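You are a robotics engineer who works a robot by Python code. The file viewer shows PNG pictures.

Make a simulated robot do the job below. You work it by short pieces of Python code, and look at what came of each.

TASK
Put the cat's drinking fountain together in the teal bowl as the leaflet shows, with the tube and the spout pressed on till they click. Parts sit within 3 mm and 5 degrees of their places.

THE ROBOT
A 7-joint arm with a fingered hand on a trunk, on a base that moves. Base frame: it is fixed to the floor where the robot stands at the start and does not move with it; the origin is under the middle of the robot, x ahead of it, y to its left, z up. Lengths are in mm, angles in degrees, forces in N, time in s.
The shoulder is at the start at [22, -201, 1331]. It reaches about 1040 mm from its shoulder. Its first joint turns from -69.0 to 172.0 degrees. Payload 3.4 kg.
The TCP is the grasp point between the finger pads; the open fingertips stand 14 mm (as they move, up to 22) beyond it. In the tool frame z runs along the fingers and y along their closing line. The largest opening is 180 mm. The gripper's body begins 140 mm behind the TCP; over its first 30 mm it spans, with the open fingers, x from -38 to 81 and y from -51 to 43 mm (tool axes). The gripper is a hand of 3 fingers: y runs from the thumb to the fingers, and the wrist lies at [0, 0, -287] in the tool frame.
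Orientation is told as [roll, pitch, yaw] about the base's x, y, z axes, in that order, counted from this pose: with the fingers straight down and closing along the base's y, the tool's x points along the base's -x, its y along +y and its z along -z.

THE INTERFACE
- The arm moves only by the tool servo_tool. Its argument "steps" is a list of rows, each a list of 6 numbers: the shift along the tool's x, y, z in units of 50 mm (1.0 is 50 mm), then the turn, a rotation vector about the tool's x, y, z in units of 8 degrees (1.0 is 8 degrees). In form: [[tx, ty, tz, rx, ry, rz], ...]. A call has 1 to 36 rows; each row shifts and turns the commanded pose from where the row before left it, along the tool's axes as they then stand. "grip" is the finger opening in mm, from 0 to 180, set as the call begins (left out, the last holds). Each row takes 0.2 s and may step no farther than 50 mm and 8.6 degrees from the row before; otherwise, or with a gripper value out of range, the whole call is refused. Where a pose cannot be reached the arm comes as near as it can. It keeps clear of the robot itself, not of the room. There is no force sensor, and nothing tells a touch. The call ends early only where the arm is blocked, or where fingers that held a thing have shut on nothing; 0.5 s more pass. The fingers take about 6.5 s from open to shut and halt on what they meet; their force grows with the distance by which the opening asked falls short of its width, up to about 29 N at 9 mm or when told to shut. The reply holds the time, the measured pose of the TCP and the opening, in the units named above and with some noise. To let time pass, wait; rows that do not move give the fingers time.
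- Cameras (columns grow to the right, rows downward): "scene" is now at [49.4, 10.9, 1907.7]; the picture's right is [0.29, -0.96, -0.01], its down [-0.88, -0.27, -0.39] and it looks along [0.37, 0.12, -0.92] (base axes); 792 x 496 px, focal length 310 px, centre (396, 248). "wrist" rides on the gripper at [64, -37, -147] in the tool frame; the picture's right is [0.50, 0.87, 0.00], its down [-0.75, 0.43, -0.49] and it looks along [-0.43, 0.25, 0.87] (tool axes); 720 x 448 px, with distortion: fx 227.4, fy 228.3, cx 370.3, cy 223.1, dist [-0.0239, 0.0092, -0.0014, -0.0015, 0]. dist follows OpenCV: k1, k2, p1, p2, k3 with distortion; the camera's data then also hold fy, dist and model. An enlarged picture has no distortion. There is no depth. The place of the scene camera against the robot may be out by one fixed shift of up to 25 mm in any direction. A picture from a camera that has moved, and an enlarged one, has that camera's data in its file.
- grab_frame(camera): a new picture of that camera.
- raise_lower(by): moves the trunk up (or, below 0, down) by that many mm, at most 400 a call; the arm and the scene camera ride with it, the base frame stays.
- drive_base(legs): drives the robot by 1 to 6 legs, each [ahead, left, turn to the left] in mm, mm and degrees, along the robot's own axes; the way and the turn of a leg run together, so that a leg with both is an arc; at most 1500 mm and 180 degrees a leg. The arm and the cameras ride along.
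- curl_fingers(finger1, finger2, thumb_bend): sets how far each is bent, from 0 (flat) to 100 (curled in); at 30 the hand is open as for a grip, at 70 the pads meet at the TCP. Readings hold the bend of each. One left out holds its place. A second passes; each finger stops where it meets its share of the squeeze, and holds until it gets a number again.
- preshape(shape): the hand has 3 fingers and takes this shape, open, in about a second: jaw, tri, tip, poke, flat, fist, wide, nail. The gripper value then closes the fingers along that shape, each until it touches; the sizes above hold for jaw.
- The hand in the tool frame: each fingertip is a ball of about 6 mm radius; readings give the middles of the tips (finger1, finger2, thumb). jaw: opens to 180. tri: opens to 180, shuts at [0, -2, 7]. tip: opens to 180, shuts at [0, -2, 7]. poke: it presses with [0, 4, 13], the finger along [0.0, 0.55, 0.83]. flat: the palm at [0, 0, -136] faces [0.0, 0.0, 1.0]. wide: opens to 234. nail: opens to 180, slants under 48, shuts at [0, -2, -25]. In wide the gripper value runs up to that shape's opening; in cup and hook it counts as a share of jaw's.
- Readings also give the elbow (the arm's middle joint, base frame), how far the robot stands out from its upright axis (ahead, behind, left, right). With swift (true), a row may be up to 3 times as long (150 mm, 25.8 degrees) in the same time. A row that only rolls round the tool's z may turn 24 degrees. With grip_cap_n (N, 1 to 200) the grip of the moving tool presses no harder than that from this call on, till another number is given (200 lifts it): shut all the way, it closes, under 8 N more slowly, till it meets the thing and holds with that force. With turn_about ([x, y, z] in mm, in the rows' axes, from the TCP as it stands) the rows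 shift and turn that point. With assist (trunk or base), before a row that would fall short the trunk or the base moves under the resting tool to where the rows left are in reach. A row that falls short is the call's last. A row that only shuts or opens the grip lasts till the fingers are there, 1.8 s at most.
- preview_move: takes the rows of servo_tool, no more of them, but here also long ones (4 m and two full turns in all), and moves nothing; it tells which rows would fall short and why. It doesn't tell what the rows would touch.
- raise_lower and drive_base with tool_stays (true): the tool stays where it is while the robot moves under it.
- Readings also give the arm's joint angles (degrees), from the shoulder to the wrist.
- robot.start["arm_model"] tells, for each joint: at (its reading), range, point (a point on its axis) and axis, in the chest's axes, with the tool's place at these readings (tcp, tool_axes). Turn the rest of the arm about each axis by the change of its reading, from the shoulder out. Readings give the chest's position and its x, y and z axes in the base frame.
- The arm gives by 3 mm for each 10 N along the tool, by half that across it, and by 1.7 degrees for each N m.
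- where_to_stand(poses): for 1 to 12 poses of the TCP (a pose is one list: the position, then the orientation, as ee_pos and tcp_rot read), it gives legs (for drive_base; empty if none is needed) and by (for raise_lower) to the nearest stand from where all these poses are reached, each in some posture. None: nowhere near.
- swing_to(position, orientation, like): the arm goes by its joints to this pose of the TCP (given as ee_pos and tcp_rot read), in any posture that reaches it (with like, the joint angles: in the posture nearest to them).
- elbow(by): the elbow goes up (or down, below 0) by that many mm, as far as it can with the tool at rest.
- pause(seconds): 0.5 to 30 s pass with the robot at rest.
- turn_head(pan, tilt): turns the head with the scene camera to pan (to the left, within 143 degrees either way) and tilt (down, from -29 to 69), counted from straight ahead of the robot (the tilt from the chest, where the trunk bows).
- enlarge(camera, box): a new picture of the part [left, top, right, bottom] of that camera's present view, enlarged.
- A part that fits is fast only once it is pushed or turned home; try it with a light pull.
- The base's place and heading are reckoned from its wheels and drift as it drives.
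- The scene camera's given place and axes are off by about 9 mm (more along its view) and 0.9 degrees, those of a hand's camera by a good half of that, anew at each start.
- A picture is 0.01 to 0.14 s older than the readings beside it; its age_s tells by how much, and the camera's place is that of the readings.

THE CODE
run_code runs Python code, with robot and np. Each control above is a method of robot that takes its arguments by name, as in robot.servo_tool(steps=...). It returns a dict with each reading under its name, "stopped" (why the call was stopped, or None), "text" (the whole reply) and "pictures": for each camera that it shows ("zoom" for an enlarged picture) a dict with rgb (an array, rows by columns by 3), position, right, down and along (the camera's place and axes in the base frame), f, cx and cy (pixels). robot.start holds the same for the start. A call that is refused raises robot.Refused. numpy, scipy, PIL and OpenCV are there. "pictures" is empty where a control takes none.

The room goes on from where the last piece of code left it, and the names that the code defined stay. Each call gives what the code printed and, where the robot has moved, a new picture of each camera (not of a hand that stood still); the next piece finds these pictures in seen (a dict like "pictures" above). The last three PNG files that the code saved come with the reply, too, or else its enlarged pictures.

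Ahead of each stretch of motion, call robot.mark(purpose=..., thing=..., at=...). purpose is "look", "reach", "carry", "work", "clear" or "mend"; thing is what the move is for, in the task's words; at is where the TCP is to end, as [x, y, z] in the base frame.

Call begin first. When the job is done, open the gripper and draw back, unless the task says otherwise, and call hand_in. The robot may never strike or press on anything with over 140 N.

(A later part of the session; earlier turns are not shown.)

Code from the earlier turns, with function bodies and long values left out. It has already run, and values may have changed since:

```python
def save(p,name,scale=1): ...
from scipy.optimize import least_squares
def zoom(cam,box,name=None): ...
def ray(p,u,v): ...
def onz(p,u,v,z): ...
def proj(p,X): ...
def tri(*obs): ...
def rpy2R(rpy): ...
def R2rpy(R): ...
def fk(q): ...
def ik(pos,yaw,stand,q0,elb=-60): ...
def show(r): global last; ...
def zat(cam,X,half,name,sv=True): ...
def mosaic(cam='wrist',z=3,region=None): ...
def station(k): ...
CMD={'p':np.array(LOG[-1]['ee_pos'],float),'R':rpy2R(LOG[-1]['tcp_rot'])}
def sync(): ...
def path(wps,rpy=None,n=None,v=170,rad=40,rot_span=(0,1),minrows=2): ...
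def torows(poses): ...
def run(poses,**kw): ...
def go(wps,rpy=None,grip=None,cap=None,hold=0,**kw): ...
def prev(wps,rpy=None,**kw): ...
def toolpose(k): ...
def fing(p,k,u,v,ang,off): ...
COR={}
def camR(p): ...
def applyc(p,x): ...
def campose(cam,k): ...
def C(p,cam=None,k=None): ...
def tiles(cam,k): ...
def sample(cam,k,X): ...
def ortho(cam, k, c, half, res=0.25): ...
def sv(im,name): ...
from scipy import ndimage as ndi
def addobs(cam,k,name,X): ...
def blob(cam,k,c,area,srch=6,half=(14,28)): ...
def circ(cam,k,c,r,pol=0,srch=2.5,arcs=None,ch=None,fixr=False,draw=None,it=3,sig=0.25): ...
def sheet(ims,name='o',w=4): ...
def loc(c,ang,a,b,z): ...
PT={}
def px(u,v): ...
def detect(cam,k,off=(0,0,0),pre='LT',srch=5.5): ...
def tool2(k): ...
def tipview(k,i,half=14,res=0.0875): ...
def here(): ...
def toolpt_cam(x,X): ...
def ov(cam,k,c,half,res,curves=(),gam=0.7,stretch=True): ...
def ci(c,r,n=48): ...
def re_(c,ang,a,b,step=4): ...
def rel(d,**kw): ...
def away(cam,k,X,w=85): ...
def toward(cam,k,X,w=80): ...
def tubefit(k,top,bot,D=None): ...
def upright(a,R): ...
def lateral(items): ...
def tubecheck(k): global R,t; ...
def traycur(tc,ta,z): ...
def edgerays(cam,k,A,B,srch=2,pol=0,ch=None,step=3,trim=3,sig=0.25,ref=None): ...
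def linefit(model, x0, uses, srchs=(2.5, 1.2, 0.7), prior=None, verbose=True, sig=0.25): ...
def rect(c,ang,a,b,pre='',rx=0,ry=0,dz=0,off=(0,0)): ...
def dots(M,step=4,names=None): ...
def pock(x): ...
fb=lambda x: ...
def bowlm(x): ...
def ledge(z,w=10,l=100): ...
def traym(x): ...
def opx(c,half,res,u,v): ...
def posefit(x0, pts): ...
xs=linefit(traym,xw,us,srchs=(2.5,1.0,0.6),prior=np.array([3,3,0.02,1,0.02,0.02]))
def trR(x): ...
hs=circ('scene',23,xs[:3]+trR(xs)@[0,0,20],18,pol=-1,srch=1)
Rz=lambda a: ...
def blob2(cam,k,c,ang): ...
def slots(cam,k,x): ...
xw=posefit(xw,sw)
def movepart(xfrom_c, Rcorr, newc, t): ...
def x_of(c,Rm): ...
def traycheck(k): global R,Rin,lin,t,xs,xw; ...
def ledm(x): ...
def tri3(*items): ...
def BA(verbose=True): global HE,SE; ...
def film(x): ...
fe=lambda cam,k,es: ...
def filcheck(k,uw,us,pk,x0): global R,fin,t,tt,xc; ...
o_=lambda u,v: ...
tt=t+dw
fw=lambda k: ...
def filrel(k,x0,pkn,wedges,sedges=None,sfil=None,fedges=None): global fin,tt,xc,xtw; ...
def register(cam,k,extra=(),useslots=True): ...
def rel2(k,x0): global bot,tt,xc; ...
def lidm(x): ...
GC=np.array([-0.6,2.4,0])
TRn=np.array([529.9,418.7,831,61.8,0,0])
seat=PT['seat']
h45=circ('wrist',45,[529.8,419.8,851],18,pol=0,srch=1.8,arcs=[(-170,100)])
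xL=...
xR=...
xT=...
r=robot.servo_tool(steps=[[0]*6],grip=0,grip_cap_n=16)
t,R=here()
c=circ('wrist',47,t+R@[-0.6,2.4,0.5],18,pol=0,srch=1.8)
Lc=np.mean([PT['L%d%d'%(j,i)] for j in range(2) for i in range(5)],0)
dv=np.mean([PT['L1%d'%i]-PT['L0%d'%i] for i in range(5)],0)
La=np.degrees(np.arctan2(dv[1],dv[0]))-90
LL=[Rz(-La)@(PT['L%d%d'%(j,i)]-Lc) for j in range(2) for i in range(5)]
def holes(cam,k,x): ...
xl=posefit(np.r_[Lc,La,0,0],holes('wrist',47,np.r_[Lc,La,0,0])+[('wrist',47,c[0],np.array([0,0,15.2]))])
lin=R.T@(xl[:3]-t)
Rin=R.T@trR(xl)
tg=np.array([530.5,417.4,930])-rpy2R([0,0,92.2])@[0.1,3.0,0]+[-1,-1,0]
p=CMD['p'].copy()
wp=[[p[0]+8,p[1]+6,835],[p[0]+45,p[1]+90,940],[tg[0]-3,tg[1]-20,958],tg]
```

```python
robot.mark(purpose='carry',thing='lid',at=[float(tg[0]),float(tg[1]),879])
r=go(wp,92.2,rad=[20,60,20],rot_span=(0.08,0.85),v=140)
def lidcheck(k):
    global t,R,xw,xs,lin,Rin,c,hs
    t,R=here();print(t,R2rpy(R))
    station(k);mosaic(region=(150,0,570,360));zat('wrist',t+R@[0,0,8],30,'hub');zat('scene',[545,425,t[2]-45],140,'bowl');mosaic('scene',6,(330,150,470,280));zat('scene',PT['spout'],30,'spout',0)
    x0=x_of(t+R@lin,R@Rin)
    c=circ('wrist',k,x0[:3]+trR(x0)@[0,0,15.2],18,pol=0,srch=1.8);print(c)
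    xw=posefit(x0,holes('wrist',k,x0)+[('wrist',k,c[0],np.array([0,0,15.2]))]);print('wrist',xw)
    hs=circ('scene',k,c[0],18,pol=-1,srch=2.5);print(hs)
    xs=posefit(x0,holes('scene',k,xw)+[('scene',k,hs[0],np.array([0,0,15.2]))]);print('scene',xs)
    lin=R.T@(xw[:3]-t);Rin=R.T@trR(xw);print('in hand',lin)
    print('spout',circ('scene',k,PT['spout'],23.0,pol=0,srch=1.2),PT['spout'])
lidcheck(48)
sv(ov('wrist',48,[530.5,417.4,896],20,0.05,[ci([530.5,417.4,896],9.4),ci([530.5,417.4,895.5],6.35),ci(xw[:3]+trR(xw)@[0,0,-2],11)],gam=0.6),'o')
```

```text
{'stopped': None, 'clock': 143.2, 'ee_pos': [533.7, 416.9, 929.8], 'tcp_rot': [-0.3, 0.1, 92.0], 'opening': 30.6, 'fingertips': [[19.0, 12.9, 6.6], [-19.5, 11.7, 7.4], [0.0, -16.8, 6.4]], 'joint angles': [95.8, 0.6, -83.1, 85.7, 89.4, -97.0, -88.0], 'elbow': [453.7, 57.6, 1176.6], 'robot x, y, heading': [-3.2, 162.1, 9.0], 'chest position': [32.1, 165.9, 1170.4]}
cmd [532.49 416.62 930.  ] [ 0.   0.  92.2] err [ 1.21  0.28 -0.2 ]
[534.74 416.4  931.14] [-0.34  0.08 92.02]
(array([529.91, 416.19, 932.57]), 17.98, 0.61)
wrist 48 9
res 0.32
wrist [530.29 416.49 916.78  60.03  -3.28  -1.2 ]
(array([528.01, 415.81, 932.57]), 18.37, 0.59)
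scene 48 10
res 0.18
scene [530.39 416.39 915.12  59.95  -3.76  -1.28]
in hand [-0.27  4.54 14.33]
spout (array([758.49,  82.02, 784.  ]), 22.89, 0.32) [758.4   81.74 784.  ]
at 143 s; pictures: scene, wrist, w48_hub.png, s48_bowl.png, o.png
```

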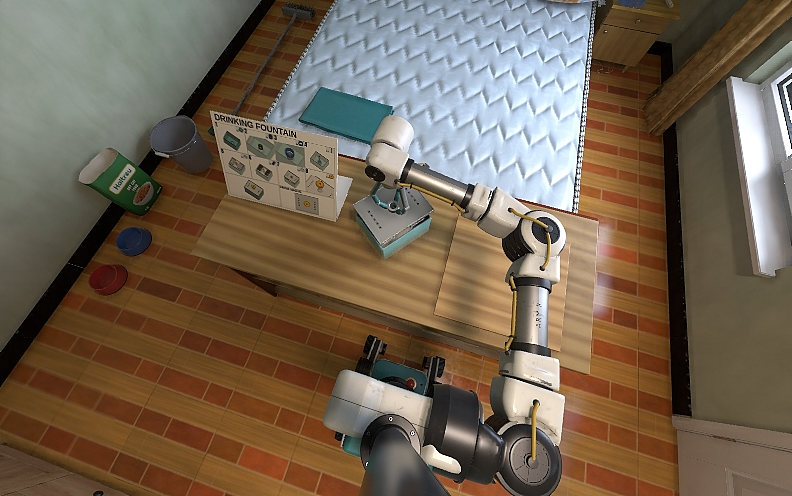

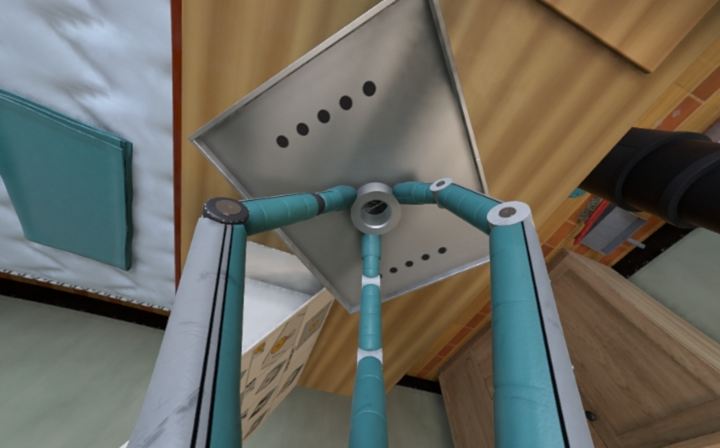

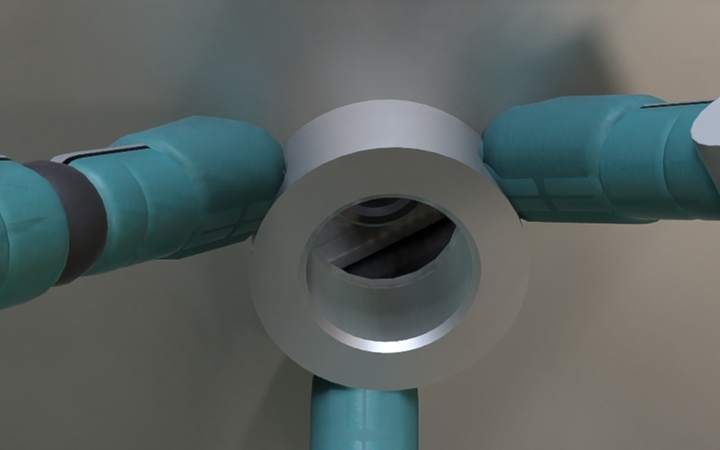

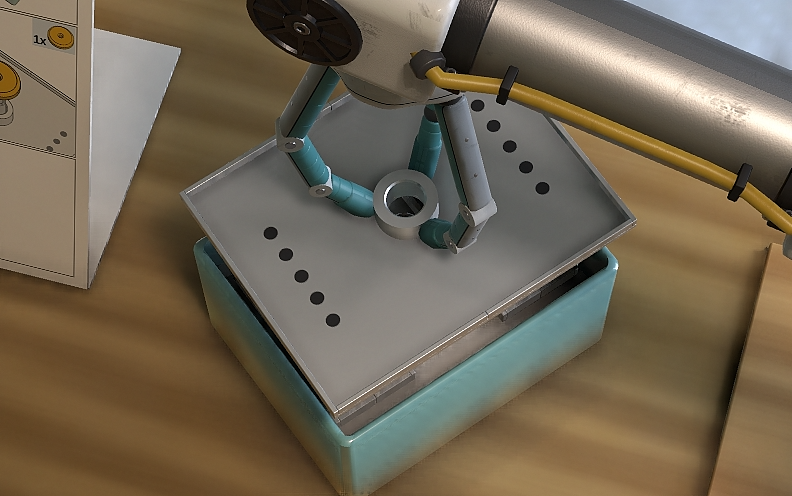

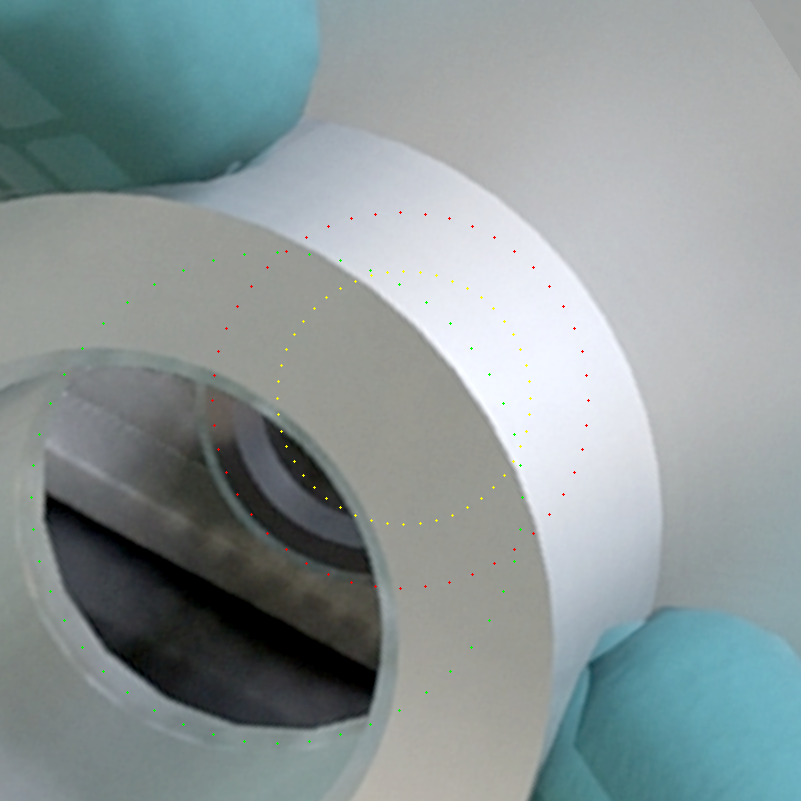

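```python
hw_=holes('wrist',48,xw);hs_=holes('scene',48,xw)
xw=posefit(xw,hw_);xs=posefit(xs,hs_);print(xw,xs)
tw=circ('wrist',48,[531.2,418.2,896],9.45,pol=0,srch=0.6,arcs=[(88,168)],fixr=True);print(tw)
d_w=tw[0][:2]-xw[:2];o,_=campose('scene',48);xs_on=o+(xs[:3]-o)*(xw[2]-1-o[2])/(xs[2]-o[2]);d_s=np.array([530.4,417.4])-xs_on[:2];print(d_w,d_s)
d=(d_w+d_s)/2
lin=R.T@(xw[:3]-t);Rin=R.T@trR(xw)
Rc=Rz(61.8)@trR((xw+xs)/2).T
p1,R1=movepart(xw[:3],Rc,xw[:3]+[d[0],d[1],-10],t);print(p1,R2rpy(R1))
assert np.linalg.norm(d_w-d_s)<2.0
r=go([p1,p1+[0,0,-28.5]],R2rpy(R1),n=10,rad=2,rot_span=(0,0.27))
lidcheck(49)
```

```text
wrist 48 9
scene 48 10
res 0.03
res 0.04
[530.19 416.4  917.36  59.96  -3.74  -1.14] [530.27 416.35 915.4   59.95  -3.72  -1.07]
(array([530.99, 417.75, 896.  ]), 9.45, 0.85)
[0.81 1.35] [0.61 1.3 ]
[534.11 417.9  919.67] [ 3.75 -1.06 94.05]
{'stopped': None, 'clock': 145.5, 'ee_pos': [535.2, 417.7, 891.5], 'tcp_rot': [3.7, -0.9, 93.8], 'opening': 30.4, 'fingertips': [[19.0, 12.9, 6.6], [-18.0, 13.2, 6.9], [0.0, -16.8, 6.4]], 'joint angles': [92.0, 0.5, -83.6, 82.4, 89.2, -95.1, -93.1], 'elbow': [452.9, 61.5, 1150.1], 'robot x, y, heading': [-3.2, 162.2, 9.0], 'chest position': [32.1, 166.0, 1170.4]}
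cmd [534.11 417.9  891.17] [ 3.75 -1.06 94.05] err [ 1.09 -0.2   0.33]
[537.37 417.57 890.2 ] [ 3.58 -1.08 93.78]
(array([532.23, 417.2 , 891.97]), 18.0, 0.97)
wrist 49 9
res 0.04
wrist [531.92 417.36 876.67  62.56   0.88   0.12]
(array([530.94, 417.22, 891.97]), 17.94, 0.83)
scene 49 8
res 0.18
scene [531.25 417.41 876.21  62.54   0.66   0.15]
in hand [ 0.1   4.6  13.84]
spout (array([759.17,  81.83, 784.  ]), 22.53, 0.35) [758.4   81.74 784.  ]
at 146 s; pictures: scene, wrist, w49_hub.png, s49_bowl.png
```

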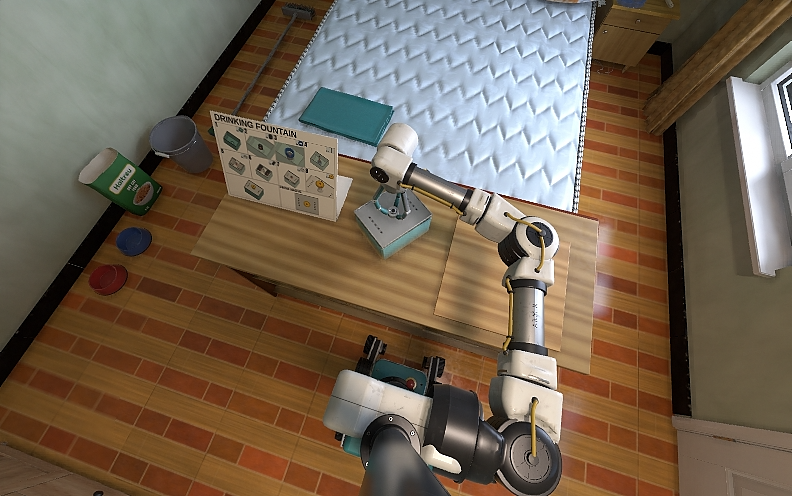

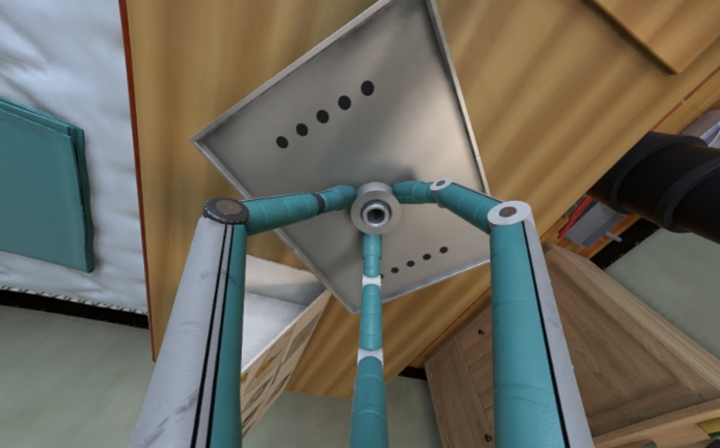

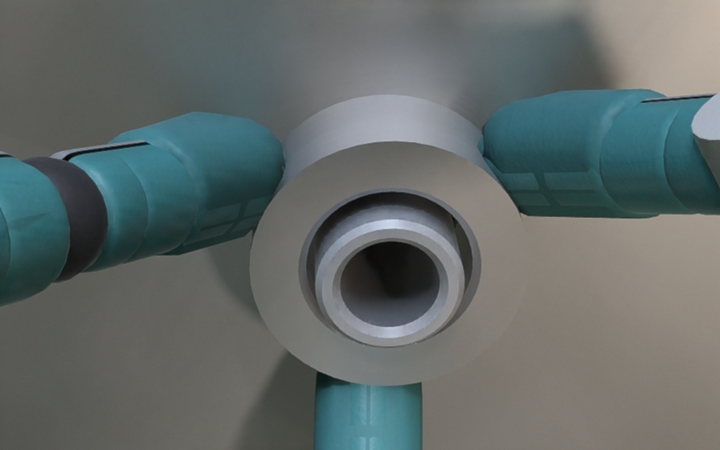

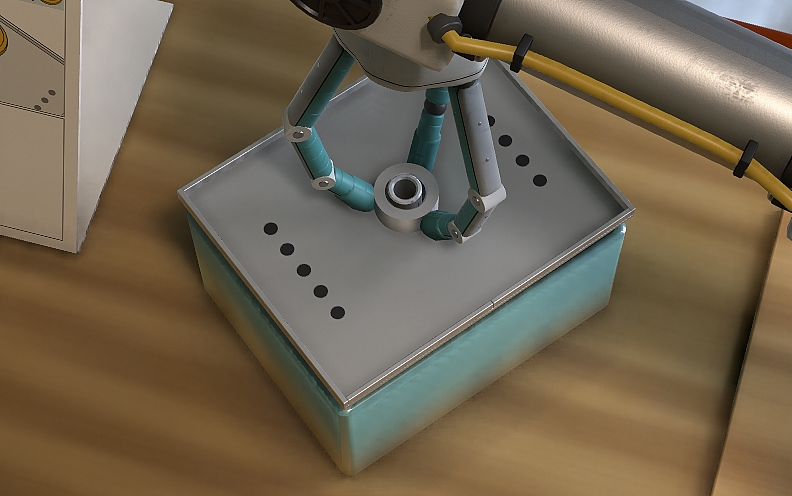

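```python
Rc=Rz(61.8)@trR(np.r_[0,0,0,62.55,0.8,0.13]).T
p1,R1=movepart(xw[:3],Rc,xw[:3]+[-0.5,0.2,-2],t);print(p1,R2rpy(R1))
r=go([p1,p1+[0,0,-10.5]],R2rpy(R1),n=6,rad=0.5,rot_span=(0,0.18))
lidcheck(50)
zat('scene',[410,395,860],25,'edge');
```

```text
[533.43 418.09 889.24] [ 3.   -0.75 93.31]
{'stopped': None, 'clock': 147.0, 'ee_pos': [533.4, 418.7, 878.7], 'tcp_rot': [3.0, -0.7, 93.4], 'opening': 30.9, 'fingertips': [[19.0, 12.9, 6.6], [-18.0, 13.2, 6.9], [0.0, -16.8, 6.4]], 'joint angles': [91.0, 0.5, -84.5, 82.9, 87.8, -94.2, -92.2], 'elbow': [448.9, 63.2, 1143.1], 'robot x, y, heading': [-3.2, 162.2, 9.0], 'chest position': [32.0, 166.0, 1170.4]}
cmd [533.43 418.09 878.74] [ 3.   -0.75 93.31] err [-0.03  0.61 -0.04]
[535.56 417.22 878.45] [ 2.98 -0.83 93.47]
(array([530.35, 417.02, 880.07]), 17.98, 0.83)
wrist 50 9
res 0.06
wrist [530.32 417.   864.97  62.34   0.06  -0.04]
(array([530.01, 417.44, 880.07]), 17.99, 0.79)
scene 50 8
res 0.19
scene [530.9  417.74 863.57  62.16  -0.14  -0.02]
in hand [ 0.09  4.53 13.73]
spout (array([757.84,  81.52, 784.  ]), 22.95, 0.35) [758.4   81.74 784.  ]
at 147 s; pictures: scene, wrist, w50_hub.png, s50_bowl.png, s50_edge.png
```

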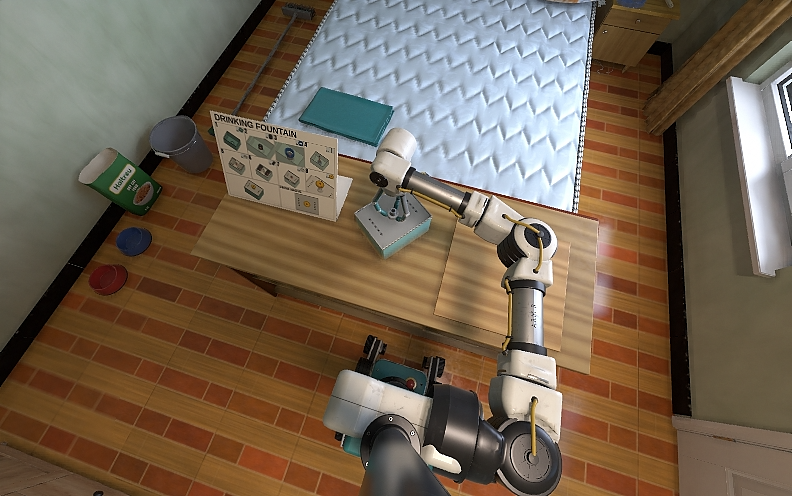

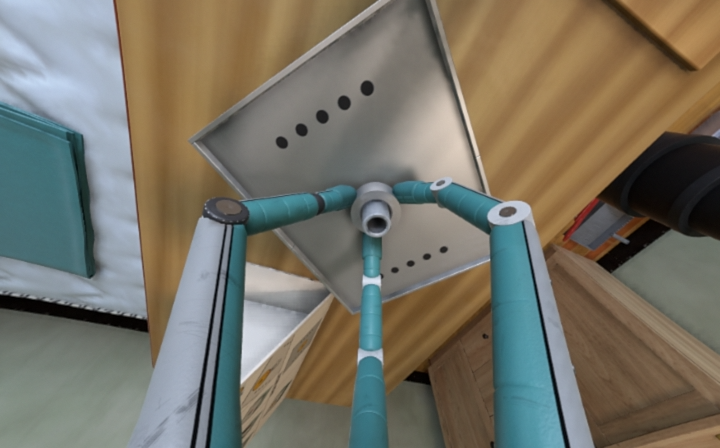

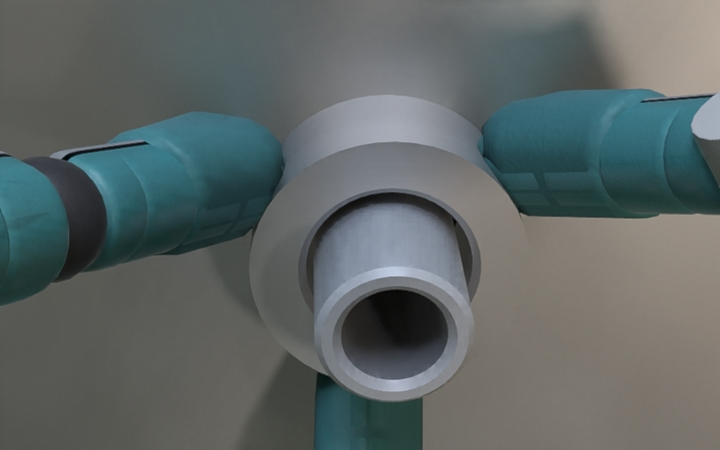

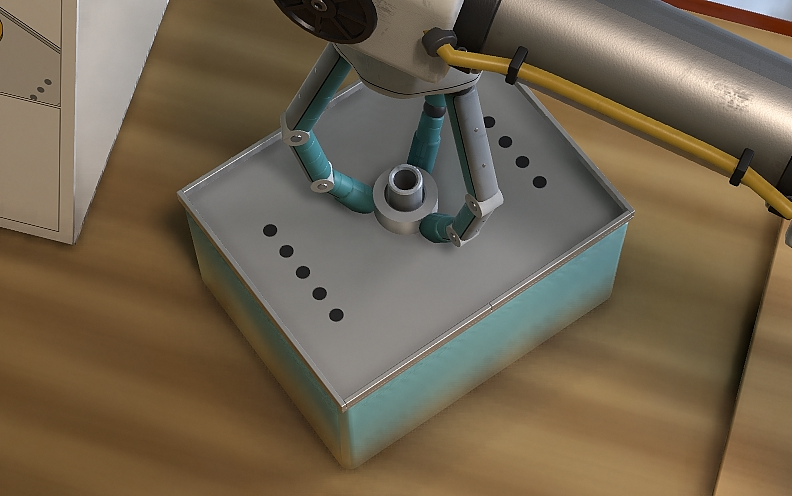

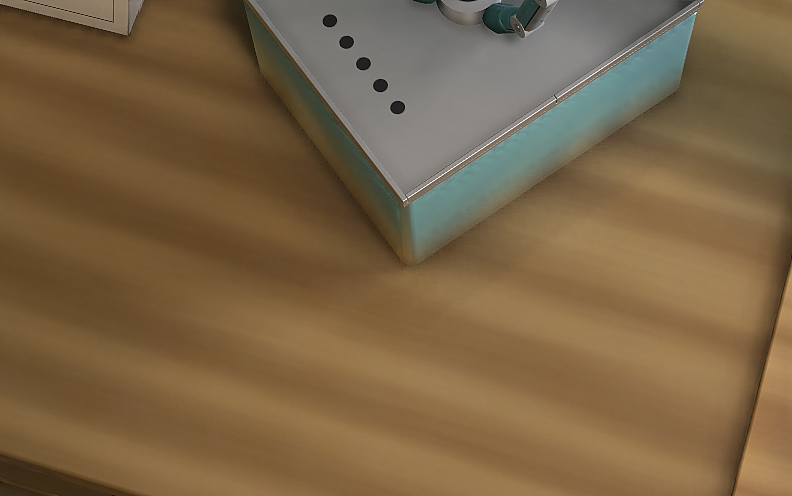

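```python
robot.mark(purpose='clear',thing='lid',at=[533,418,945])
p=CMD['p'].copy()
r=run([(p,CMD['R']),(p+[0,0,0.5],CMD['R']),(p+[0,0,1.5],CMD['R'])],grip=52)
t,R=here();print(t,R2rpy(R));station(51);zat('wrist',t+R@[0,0,8],30,'hub',0);mosaic(region=(150,0,570,360));zat('scene',[545,425,835],140,'bowl',0)
print(posefit(xw,holes('wrist',51,xw)),posefit(xw,holes('scene',51,xw)))
sp=PT['spout']
for cam,k in [('wrist',4),('wrist',21),('wrist',22),('wrist',26)]:
    top=circ(cam,k,sp,23,pol=0,srch=1.2,arcs=away(cam,k,sp,70),fixr=True)[0];o,_=campose(cam,k);u=(top-o)[:2];sl_=np.linalg.norm(u)/(o[2]-top[2]);u/=np.linalg.norm(u)
    zs=np.arange(755,784,0.05)
    out=[]
    for rr in (27,14):
        X=np.array([[*(top[:2]-u*rr),z] for z in zs])[None];im=sample(cam,k,X)[0].astype(float);g=np.linalg.norm(ndi.gaussian_filter1d(im,3,axis=0,order=1),axis=1)
        pk_=[i for i in range(1,len(g)-1) if g[i]>g[i-1] and g[i]>=g[i+1] and g[i]>1.0];out.append([(round(float(zs[i]),1),round(float(g[i]),1)) for i in pk_])
    print(k,out[0])
sheet([ov('wrist',k,sp-[0,0,9],48,0.2,[ci(sp,23),ci(sp-[0,0,4],27),ci(sp-[0,0,10],27),ci(sp-[0,0,22],14)]) for k in(4,22,26)])
```

```text
{'stopped': None, 'clock': 148.6, 'ee_pos': [534.1, 418.0, 879.2], 'tcp_rot': [2.8, -0.9, 93.4], 'opening': 51.5, 'fingertips': [[27.8, 17.1, 7.7], [-28.9, 15.5, 8.5], [0.3, -33.2, 7.3]], 'joint angles': [91.1, 0.5, -84.5, 83.0, 87.8, -94.3, -92.1], 'elbow': [452.8, 60.5, 1144.3], 'robot x, y, heading': [-3.2, 162.2, 9.0], 'chest position': [30.7, 166.1, 1170.5]}
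cmd [533.43 418.09 880.24] [ 3.   -0.75 93.31] err [ 0.67 -0.09 -1.04]
[536.46 417.05 880.01] [ 2.89 -0.85 93.4 ]
wrist 51 9
res 0.02
scene 51 8
res 0.03
[531.7  416.94 865.45  62.27   0.02   0.03] [530.6  417.5  864.36  62.23   0.06   0.03]
4 [(755.7, 12.0), (764.3, 2.7), (768.6, 2.7), (773.9, 8.5), (780.0, 13.2)]
21 [(773.9, 4.3), (779.9, 6.7)]
22 [(772.1, 1.5), (773.7, 4.3), (779.8, 5.9)]
26 [(756.7, 8.1), (761.7, 1.0), (763.2, 2.7), (766.5, 1.8), (773.9, 8.4), (774.4, 1.1), (780.0, 13.7)]
at 149 s; pictures: scene, wrist, o.png
```

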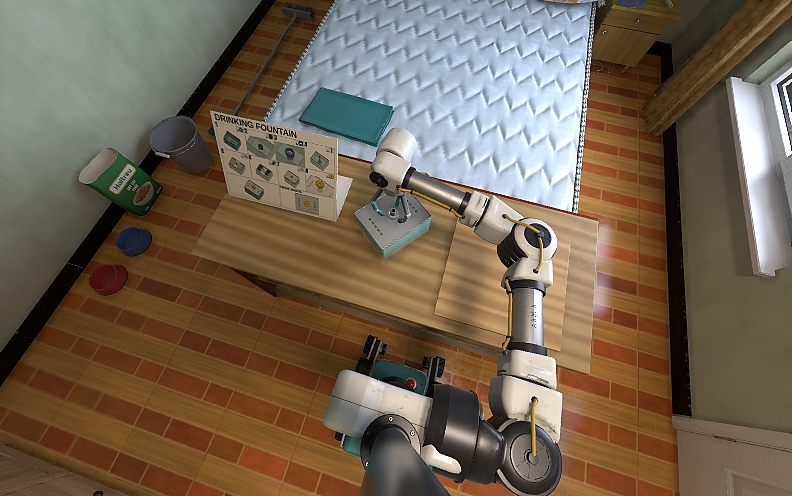

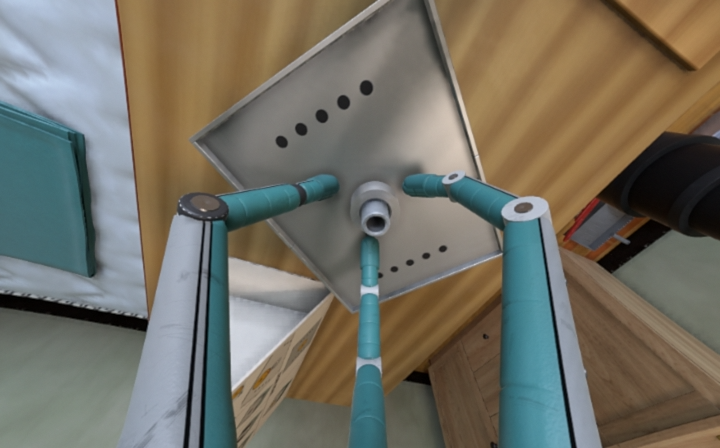

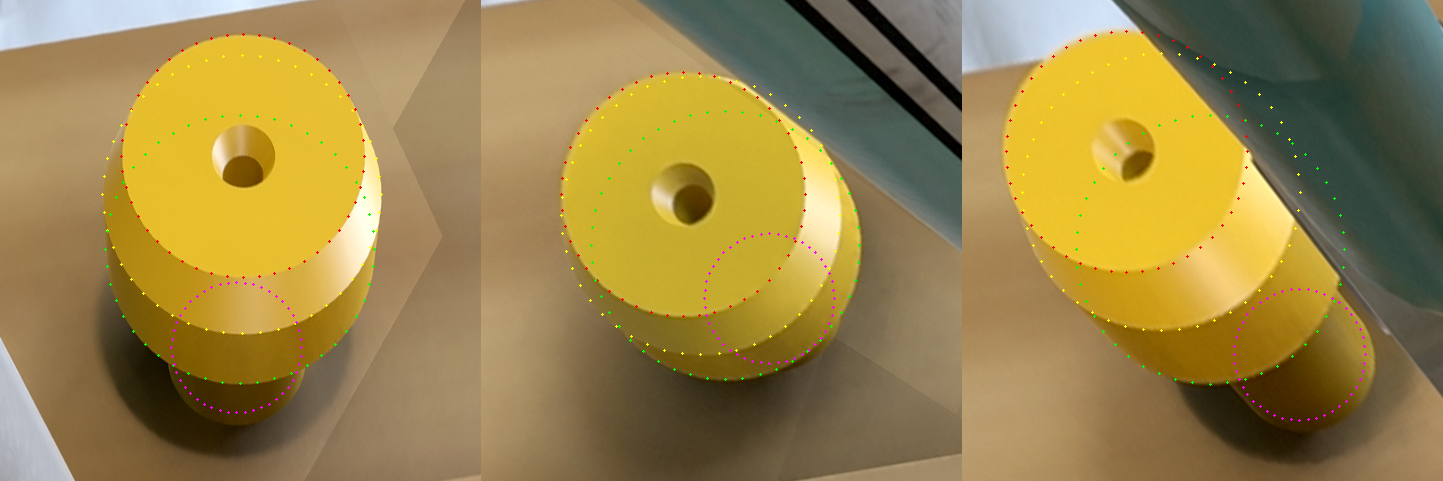

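```python
tg=np.array([758.4,81.7,812])-rpy2R([0,0,70])@GC
p=CMD['p'].copy();wp=[[p[0]-1,p[1],965],[tg[0]-3,tg[1]+5,900],tg]
prev(wp,70,rad=[30,50],rot_span=(0.15,0.9))
robot.mark(purpose='reach',thing='spout',at=[float(tg[0]),float(tg[1]),785])
r=go(wp,70,rad=[30,50],rot_span=(0.15,0.9),v=165,grip=68)
t,R=here();print(t,R2rpy(R))
station(52);zat('wrist',sp,45,'spout');zat('scene',[545,425,850],130,'bowl');zat('scene',[531,417,880],40,'tube',0)
c=circ('wrist',52,sp,23,pol=0,srch=2.5,arcs=toward('wrist',52,sp,120));c=circ('wrist',52,c[0],23,pol=0,srch=0.8);print(c,R.T@(c[0]-t))
c2=circ('wrist',52,c[0]-[0,0,4],27,pol=0,srch=1,arcs=away('wrist',52,sp,80));print(c2,R.T@(c2[0]-t))
X=[530.4,417.6,896];print('tube',circ('scene',52,X,9.2,pol=0,srch=1.2,arcs=away('scene',52,X)),posefit(xw,holes('scene',52,xw)))
```

```text
every row is in reach
fingertips at the last pose, as now bent (base frame): [[736.0, 59.0, 805.0], [756.0, 111.0, 804.0], [791.0, 68.0, 805.0]]
{'stopped': None, 'clock': 152.7, 'ee_pos': [762.1, 79.3, 811.8], 'tcp_rot': [-0.1, 0.0, 70.1], 'opening': 67.1, 'fingertips': [[35.1, 20.6, 6.6], [-34.3, 19.7, 8.1], [-0.1, -41.1, 7.4]], 'joint angles': [87.2, 27.7, -85.6, 68.0, 82.7, -87.7, -110.9], 'elbow': [450.4, -122.4, 1122.8], 'robot x, y, heading': [-3.2, 162.2, 9.0], 'chest position': [31.7, 163.9, 1169.4]}
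cmd [760.45  80.32 812.  ] [ 0.  0. 70.] err [ 1.65 -1.02 -0.2 ]
[761.68  79.47 813.76] [-0.09 -0.16 70.24]
(array([757.72,  82.55, 784.  ]), 23.17, 1.0) [-1.48  4.83 29.76]
(array([757.76,  82.47, 780.  ]), 27.24, 1.0) [-1.4   4.76 33.76]
scene 52 10
res 0.02
tube (array([530.2 , 417.27, 896.  ]), 9.16, 0.96) [530.66 417.47 864.18  62.22   0.01   0.09]
at 153 s; pictures: scene, wrist, w52_spout.png, s52_bowl.png
```

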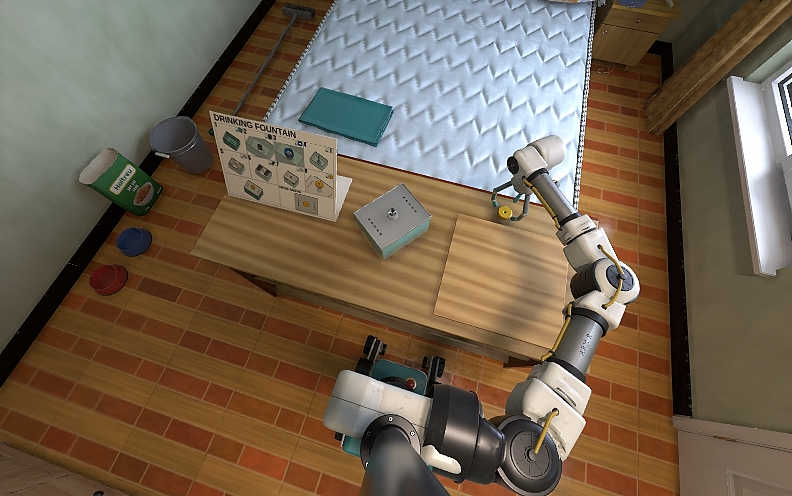

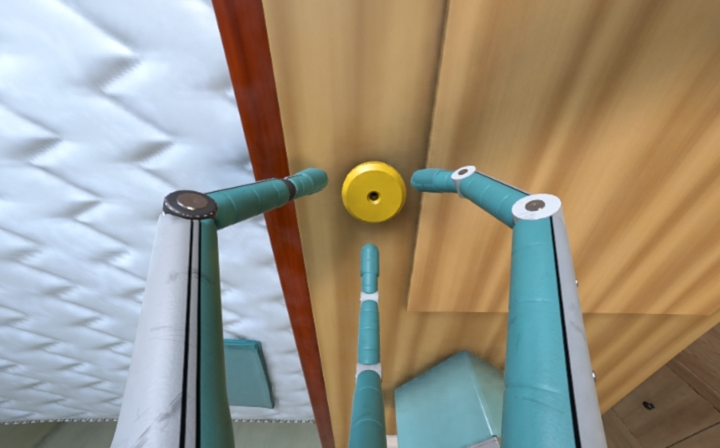

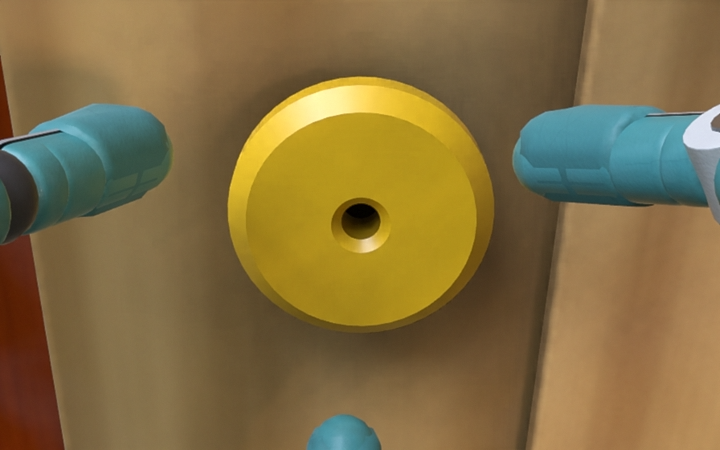

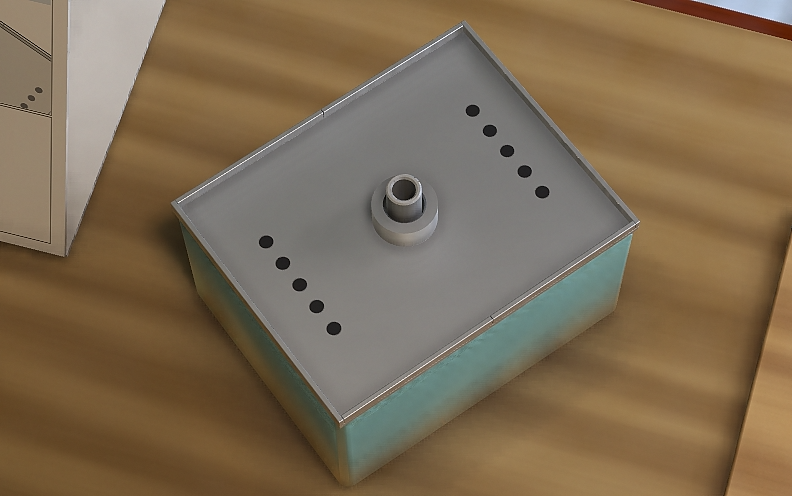

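```python
p=CMD['p'].copy();p1=p+R@[-0.5,2.1,0]+[0,0,-27.8]
r=go([p1+[0,0,16],p1],n=5,rad=4)
r=robot.servo_tool(steps=[[0]*6],grip=0,grip_cap_n=16);show(r)
def spoutfit(k,guess):
    c=circ('wrist',k,guess,23,pol=0,srch=2.0,arcs=toward('wrist',k,guess,120));c=circ('wrist',k,c[0],23,pol=0,srch=0.8)
    o,_=campose('wrist',k);X=o+(c[0]-o)*23.0/c[1];print(c,'true',X,'in hand',R.T@(X-t));return X
t,R=here();print(t,R2rpy(R));station(53);zat('wrist',sp,42,'spout');zat('scene',sp,40,'spout')
X=spoutfit(53,t+R@[-0.5,2.6,0.7]);sin_=R.T@(X-t)
```

```text
{'stopped': None, 'clock': 154.0, 'ee_pos': [759.6, 79.2, 784.6], 'tcp_rot': [-0.1, 0.0, 70.1], 'opening': 67.1, 'fingertips': [[35.1, 20.6, 6.6], [-34.3, 19.7, 8.1], [-0.1, -41.1, 7.4]], 'joint angles': [85.0, 27.3, -85.9, 67.3, 81.4, -85.6, -111.1], 'elbow': [448.8, -119.1, 1109.7], 'robot x, y, heading': [-3.2, 162.1, 9.0], 'chest position': [31.7, 163.8, 1169.4]}
cmd [758.64  81.5  784.2 ] [ 0.  0. 70.] err [ 0.96 -2.3   0.4 ]
{'stopped': None, 'clock': 155.4, 'ee_pos': [759.4, 79.2, 784.2], 'tcp_rot': [-0.1, 0.0, 70.1], 'opening': 49.0, 'fingertips': [[28.0, 16.0, 7.1], [-25.5, 15.7, 6.3], [-0.3, -28.2, 6.5]], 'joint angles': [85.0, 27.3, -85.9, 67.4, 81.4, -85.6, -111.1], 'elbow': [448.8, -119.1, 1109.7], 'robot x, y, heading': [-3.2, 162.2, 9.0], 'chest position': [31.7, 163.9, 1169.4]}
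[760.01  78.78 785.04] [-0.19 -0.19 70.19]
(array([756.94,  79.84, 784.33]), 23.11, 0.99) true [757.01  79.5  785.02] in hand [0.34 3.06 0.  ]
at 155 s; pictures: scene, wrist, w53_spout.png, s53_spout.png
```

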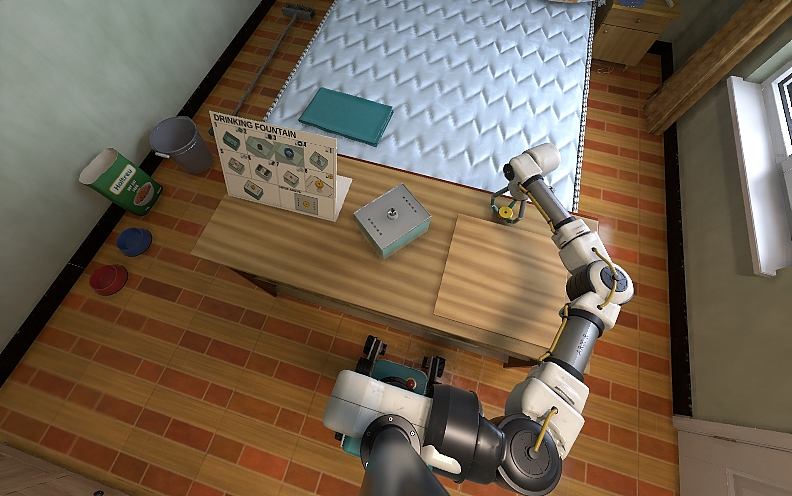

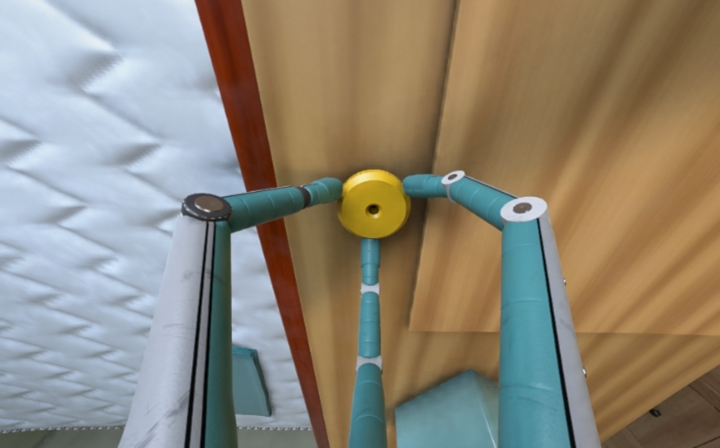

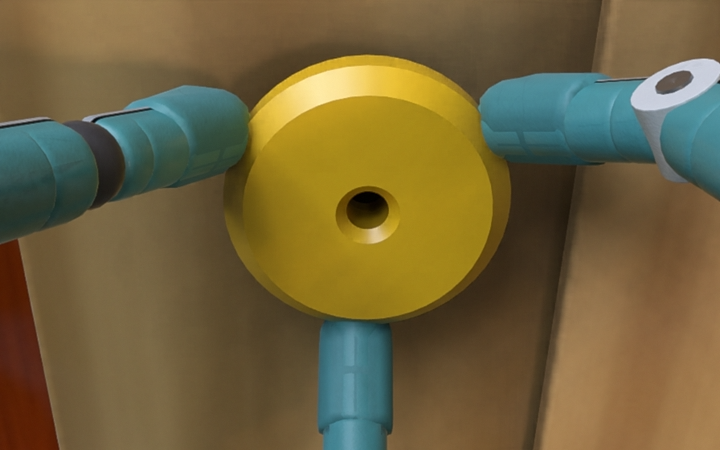

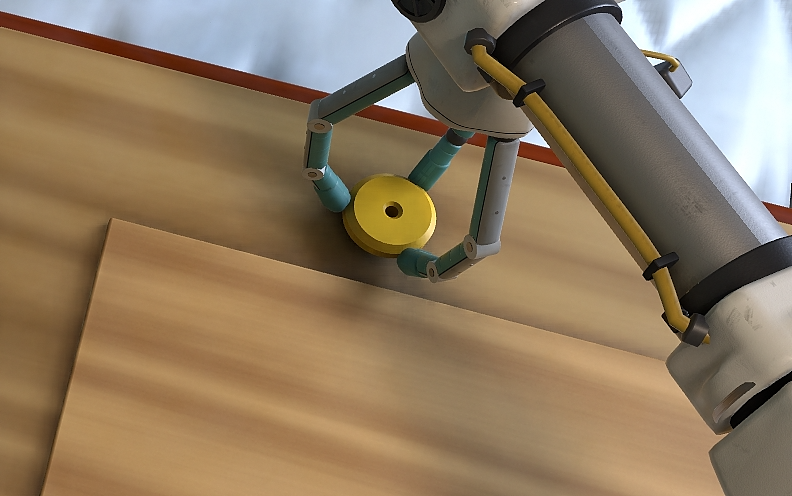

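```python
tg=np.array([530.4,417.4,935])-rpy2R([0,0,92])@[0,3.5,0]
p=CMD['p'].copy();wp=[[p[0]-2,p[1]+3,900],[tg[0]+12,tg[1]-18,970],tg]
prev(wp,92,rad=[55,25],rot_span=(0.1,0.85))
robot.mark(purpose='carry',thing='spout',at=[float(tg[0]),float(tg[1]),908])
r=go(wp,92,rad=[55,25],rot_span=(0.1,0.85),v=155,grip=0,cap=200)
def circ3(cam,k,c,r,srch=0.8,arcs=((0,360),)):
    th=np.radians(np.concatenate([np.arange(a,b,2.) for a,b in arcs]));d=np.arange(-srch-1,srch+1,0.04);E=np.stack([np.cos(th),np.sin(th),0*th],1);im=0
    for dt in (-0.012,0,0.012):im=im+sample(cam,k,c+np.stack([np.cos(th+dt),np.sin(th+dt),0*th],1)[:,None,:]*(r+d)[None,:,None]).astype(float)/3
    g=np.linalg.norm(ndi.gaussian_filter1d(im,5,axis=1,order=1),axis=2);g[:,np.abs(d)>srch]=-1;j=g.argmax(1);o,_=campose(cam,k);D=c+E*(r+d[j])[:,None]-o
    return o,D/np.linalg.norm(D,axis=1,keepdims=True)
XL=np.array([530.66,417.47,864.2,62.22,0,0])
def reglid(cam,k):
    COR.pop((cam,k),None);hh=holes(cam,k,XL);return register(cam,k,[(h[2],XL[:3]+trR(XL)@h[3]) for h in hh],useslots=False)
def spoutcheck(k):
    global t,R,tt,sin_,SP
    t,R=here();print(t,R2rpy(R));station(k);zat('wrist',t+R@[0,3,5],42,'spout');zat('scene',t,45,'spout');mosaic(region=(200,40,540,330));zat('scene',[545,425,865],130,'bowl',0)
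    dw=reglid('wrist',k);reglid('scene',k);tt=t+dw[:3]
    g=tt+R@sin_;cw=circ('wrist',k,g,23,pol=0,srch=2.0,arcs=toward('wrist',k,g,120));cw=circ('wrist',k,cw[0],23,pol=0,srch=0.8)
    cs=circ('scene',k,cw[0],23,pol=0,srch=1.5,arcs=toward('scene',k,g,110));print(cw,cs)
    data=[circ3('wrist',k,cw[0],cw[1])+(0,23.0),circ3('scene',k,cs[0],cs[1],0.6,toward('scene',k,g,110))+(0,23.0)]
    def f(x):
        n_=np.array([x[3],x[4],57.3]);n_/=np.linalg.norm(n_);out=[]
        for o,D,dz,r_ in data:
            c_=x[:3]+n_*dz;Q=o+D*((c_-o)@n_/(D@n_))[:,None];out.append(np.linalg.norm(Q-c_,axis=1)-r_-x[5])
        return np.r_[np.concatenate(out),x[5]*3]
    s=least_squares(f,np.r_[cw[0],0,0,0],loss='cauchy',f_scale=0.08);SP=s.x;sin_=R.T@(SP[:3]-tt);print('spout top',SP,'in hand',sin_,'tcp',tt)
spoutcheck(54)
```

```text
every row is in reach
fingertips at the last pose, as now bent (base frame): [[520.0, 388.0, 927.0], [519.0, 442.0, 927.0], [563.0, 418.0, 928.0]]
{'stopped': None, 'clock': 159.6, 'ee_pos': [534.2, 417.0, 934.2], 'tcp_rot': [-0.3, -0.3, 91.9], 'opening': 48.5, 'fingertips': [[28.0, 16.0, 7.1], [-24.6, 16.0, 6.1], [-0.2, -27.1, 5.9]], 'joint angles': [96.2, 0.6, -82.9, 85.2, 89.8, -97.0, -88.2], 'elbow': [454.6, 60.5, 1178.7], 'robot x, y, heading': [-3.2, 162.1, 9.0], 'chest position': [31.3, 164.9, 1170.6]}
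cmd [533.9  417.52 935.  ] [ 0.  0. 92.] err [ 0.3  -0.52 -0.8 ]
[535.54 416.19 934.82] [-0.19 -0.27 92.01]
wrist 54 9
reg wrist 54 [ 0.6   0.88 -1.02  0.01  0.   -0.09] res [0.01 0.01 0.01 0.01 0.02 0.01 0.03 0.02 0.02]
scene 54 7
reg scene 54 [ 0.01 -0.09  0.02  0.    0.    0.  ] res [0.02 0.02 0.01 0.02 0.01 0.02 0.01]
(array([532.72, 416.61, 933.78]), 23.02, 0.91) (array([532.77, 416.35, 933.78]), 22.97, 1.0)
spout top [532.75 416.3  934.36  -1.69  -0.61  -0.03] in hand [ 0.65  3.42 -0.58] tcp [536.15 417.07 933.8 ]
at 160 s; pictures: scene, wrist, w54_spout.png, s54_spout.png
```

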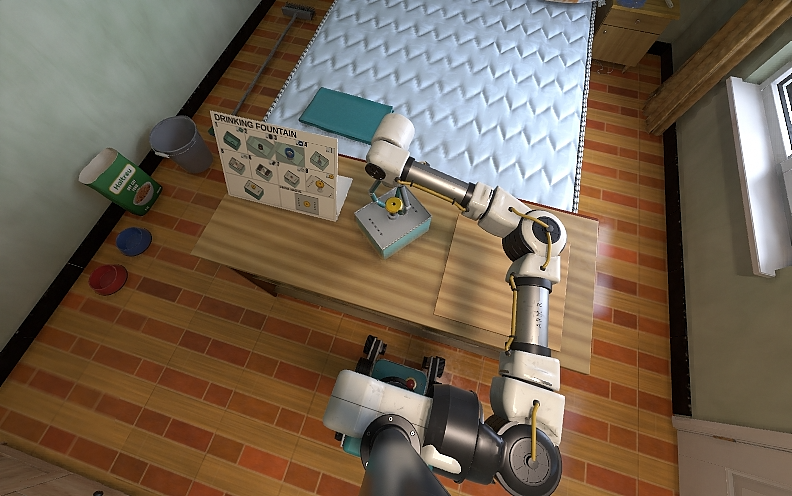

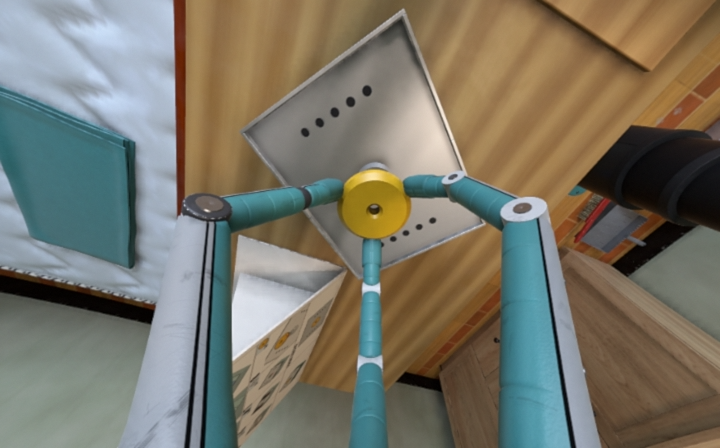

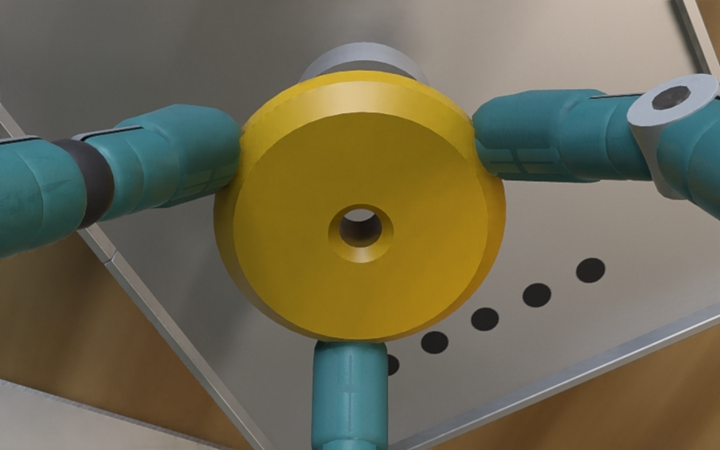

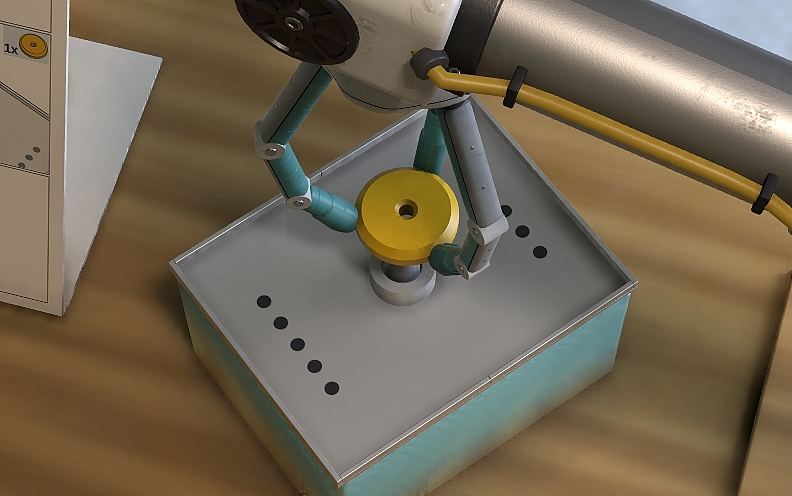

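```python
reglid('wrist',51);reglid('scene',52);X=[530.4,417.4,895.5]
a=circ('wrist',51,X,9.4,pol=0,srch=1.0,arcs=away('wrist',51,X));b=circ('scene',52,X,9.2,pol=0,srch=1.2,arcs=away('scene',52,X));TT=tri3(('wrist',51,a[0]),('scene',52,b[0]));print(a,b,TT)
assert np.linalg.norm(TT[:2]-[530.4,417.4])<1
Rc=upright([SP[3],SP[4],57.3],np.eye(3))
p1,R1=movepart(SP[:3],Rc,[TT[0],TT[1],SP[2]-9],tt);print(p1,R2rpy(R1))
r=go([p1,p1+[0,0,-15]],R2rpy(R1),n=7,rad=2,rot_span=(0,0.38))
spoutcheck(55)
```

```text
wrist 51 9
reg wrist 51 [-1.12  0.49 -1.24 -0.   -0.01 -0.04] res [0.02 0.02 0.01 0.01 0.   0.03 0.02 0.02 0.04]
scene 52 10
reg scene 52 [-0.17 -0.12 -0.14  0.01 -0.01  0.  ] res [0.03 0.03 0.01 0.02 0.03 0.   0.03 0.   0.03 0.01]
(array([530.97, 417.77, 895.5 ]), 8.66, 1.0) (array([530.46, 417.4 , 895.5 ]), 9.16, 0.96) [530.77 417.74 895.06]
[531.9  418.95 925.89] [ 1.71  0.55 92.01]
{'stopped': None, 'clock': 161.5, 'ee_pos': [532.2, 419.0, 910.4], 'tcp_rot': [1.5, 0.5, 91.9], 'opening': 48.5, 'fingertips': [[28.0, 16.0, 7.1], [-24.6, 16.0, 6.1], [-0.2, -27.1, 5.9]], 'joint angles': [94.2, -0.2, -83.9, 83.5, 89.4, -96.5, -89.2], 'elbow': [453.4, 66.2, 1161.3], 'robot x, y, heading': [-3.2, 162.2, 9.0], 'chest position': [31.3, 165.1, 1170.6]}
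cmd [531.9  418.95 910.89] [ 1.71  0.55 92.01] err [ 0.3   0.05 -0.49]
[534.23 417.42 910.51] [ 1.58  0.45 91.99]
wrist 55 9
reg wrist 55 [-0.56  0.57 -1.16 -0.01 -0.03 -0.04] res [0.04 0.02 0.01 0.02 0.03 0.   0.04 0.02 0.02]
scene 55 8
reg scene 55 [-0.   -0.08 -0.03  0.01 -0.    0.  ] res [0.04 0.01 0.01 0.02 0.01 0.01 0.04 0.01]
(array([530.49, 417.06, 910.03]), 22.97, 0.98) (array([530.46, 417.11, 910.03]), 22.94, 0.99)
spout top [530.49 417.1  909.99   0.13   0.13  -0.03] in hand [ 0.78  3.22 -0.54] tcp [533.67 417.99 909.35]
at 162 s; pictures: scene, wrist, w55_spout.png, s55_spout.png
```

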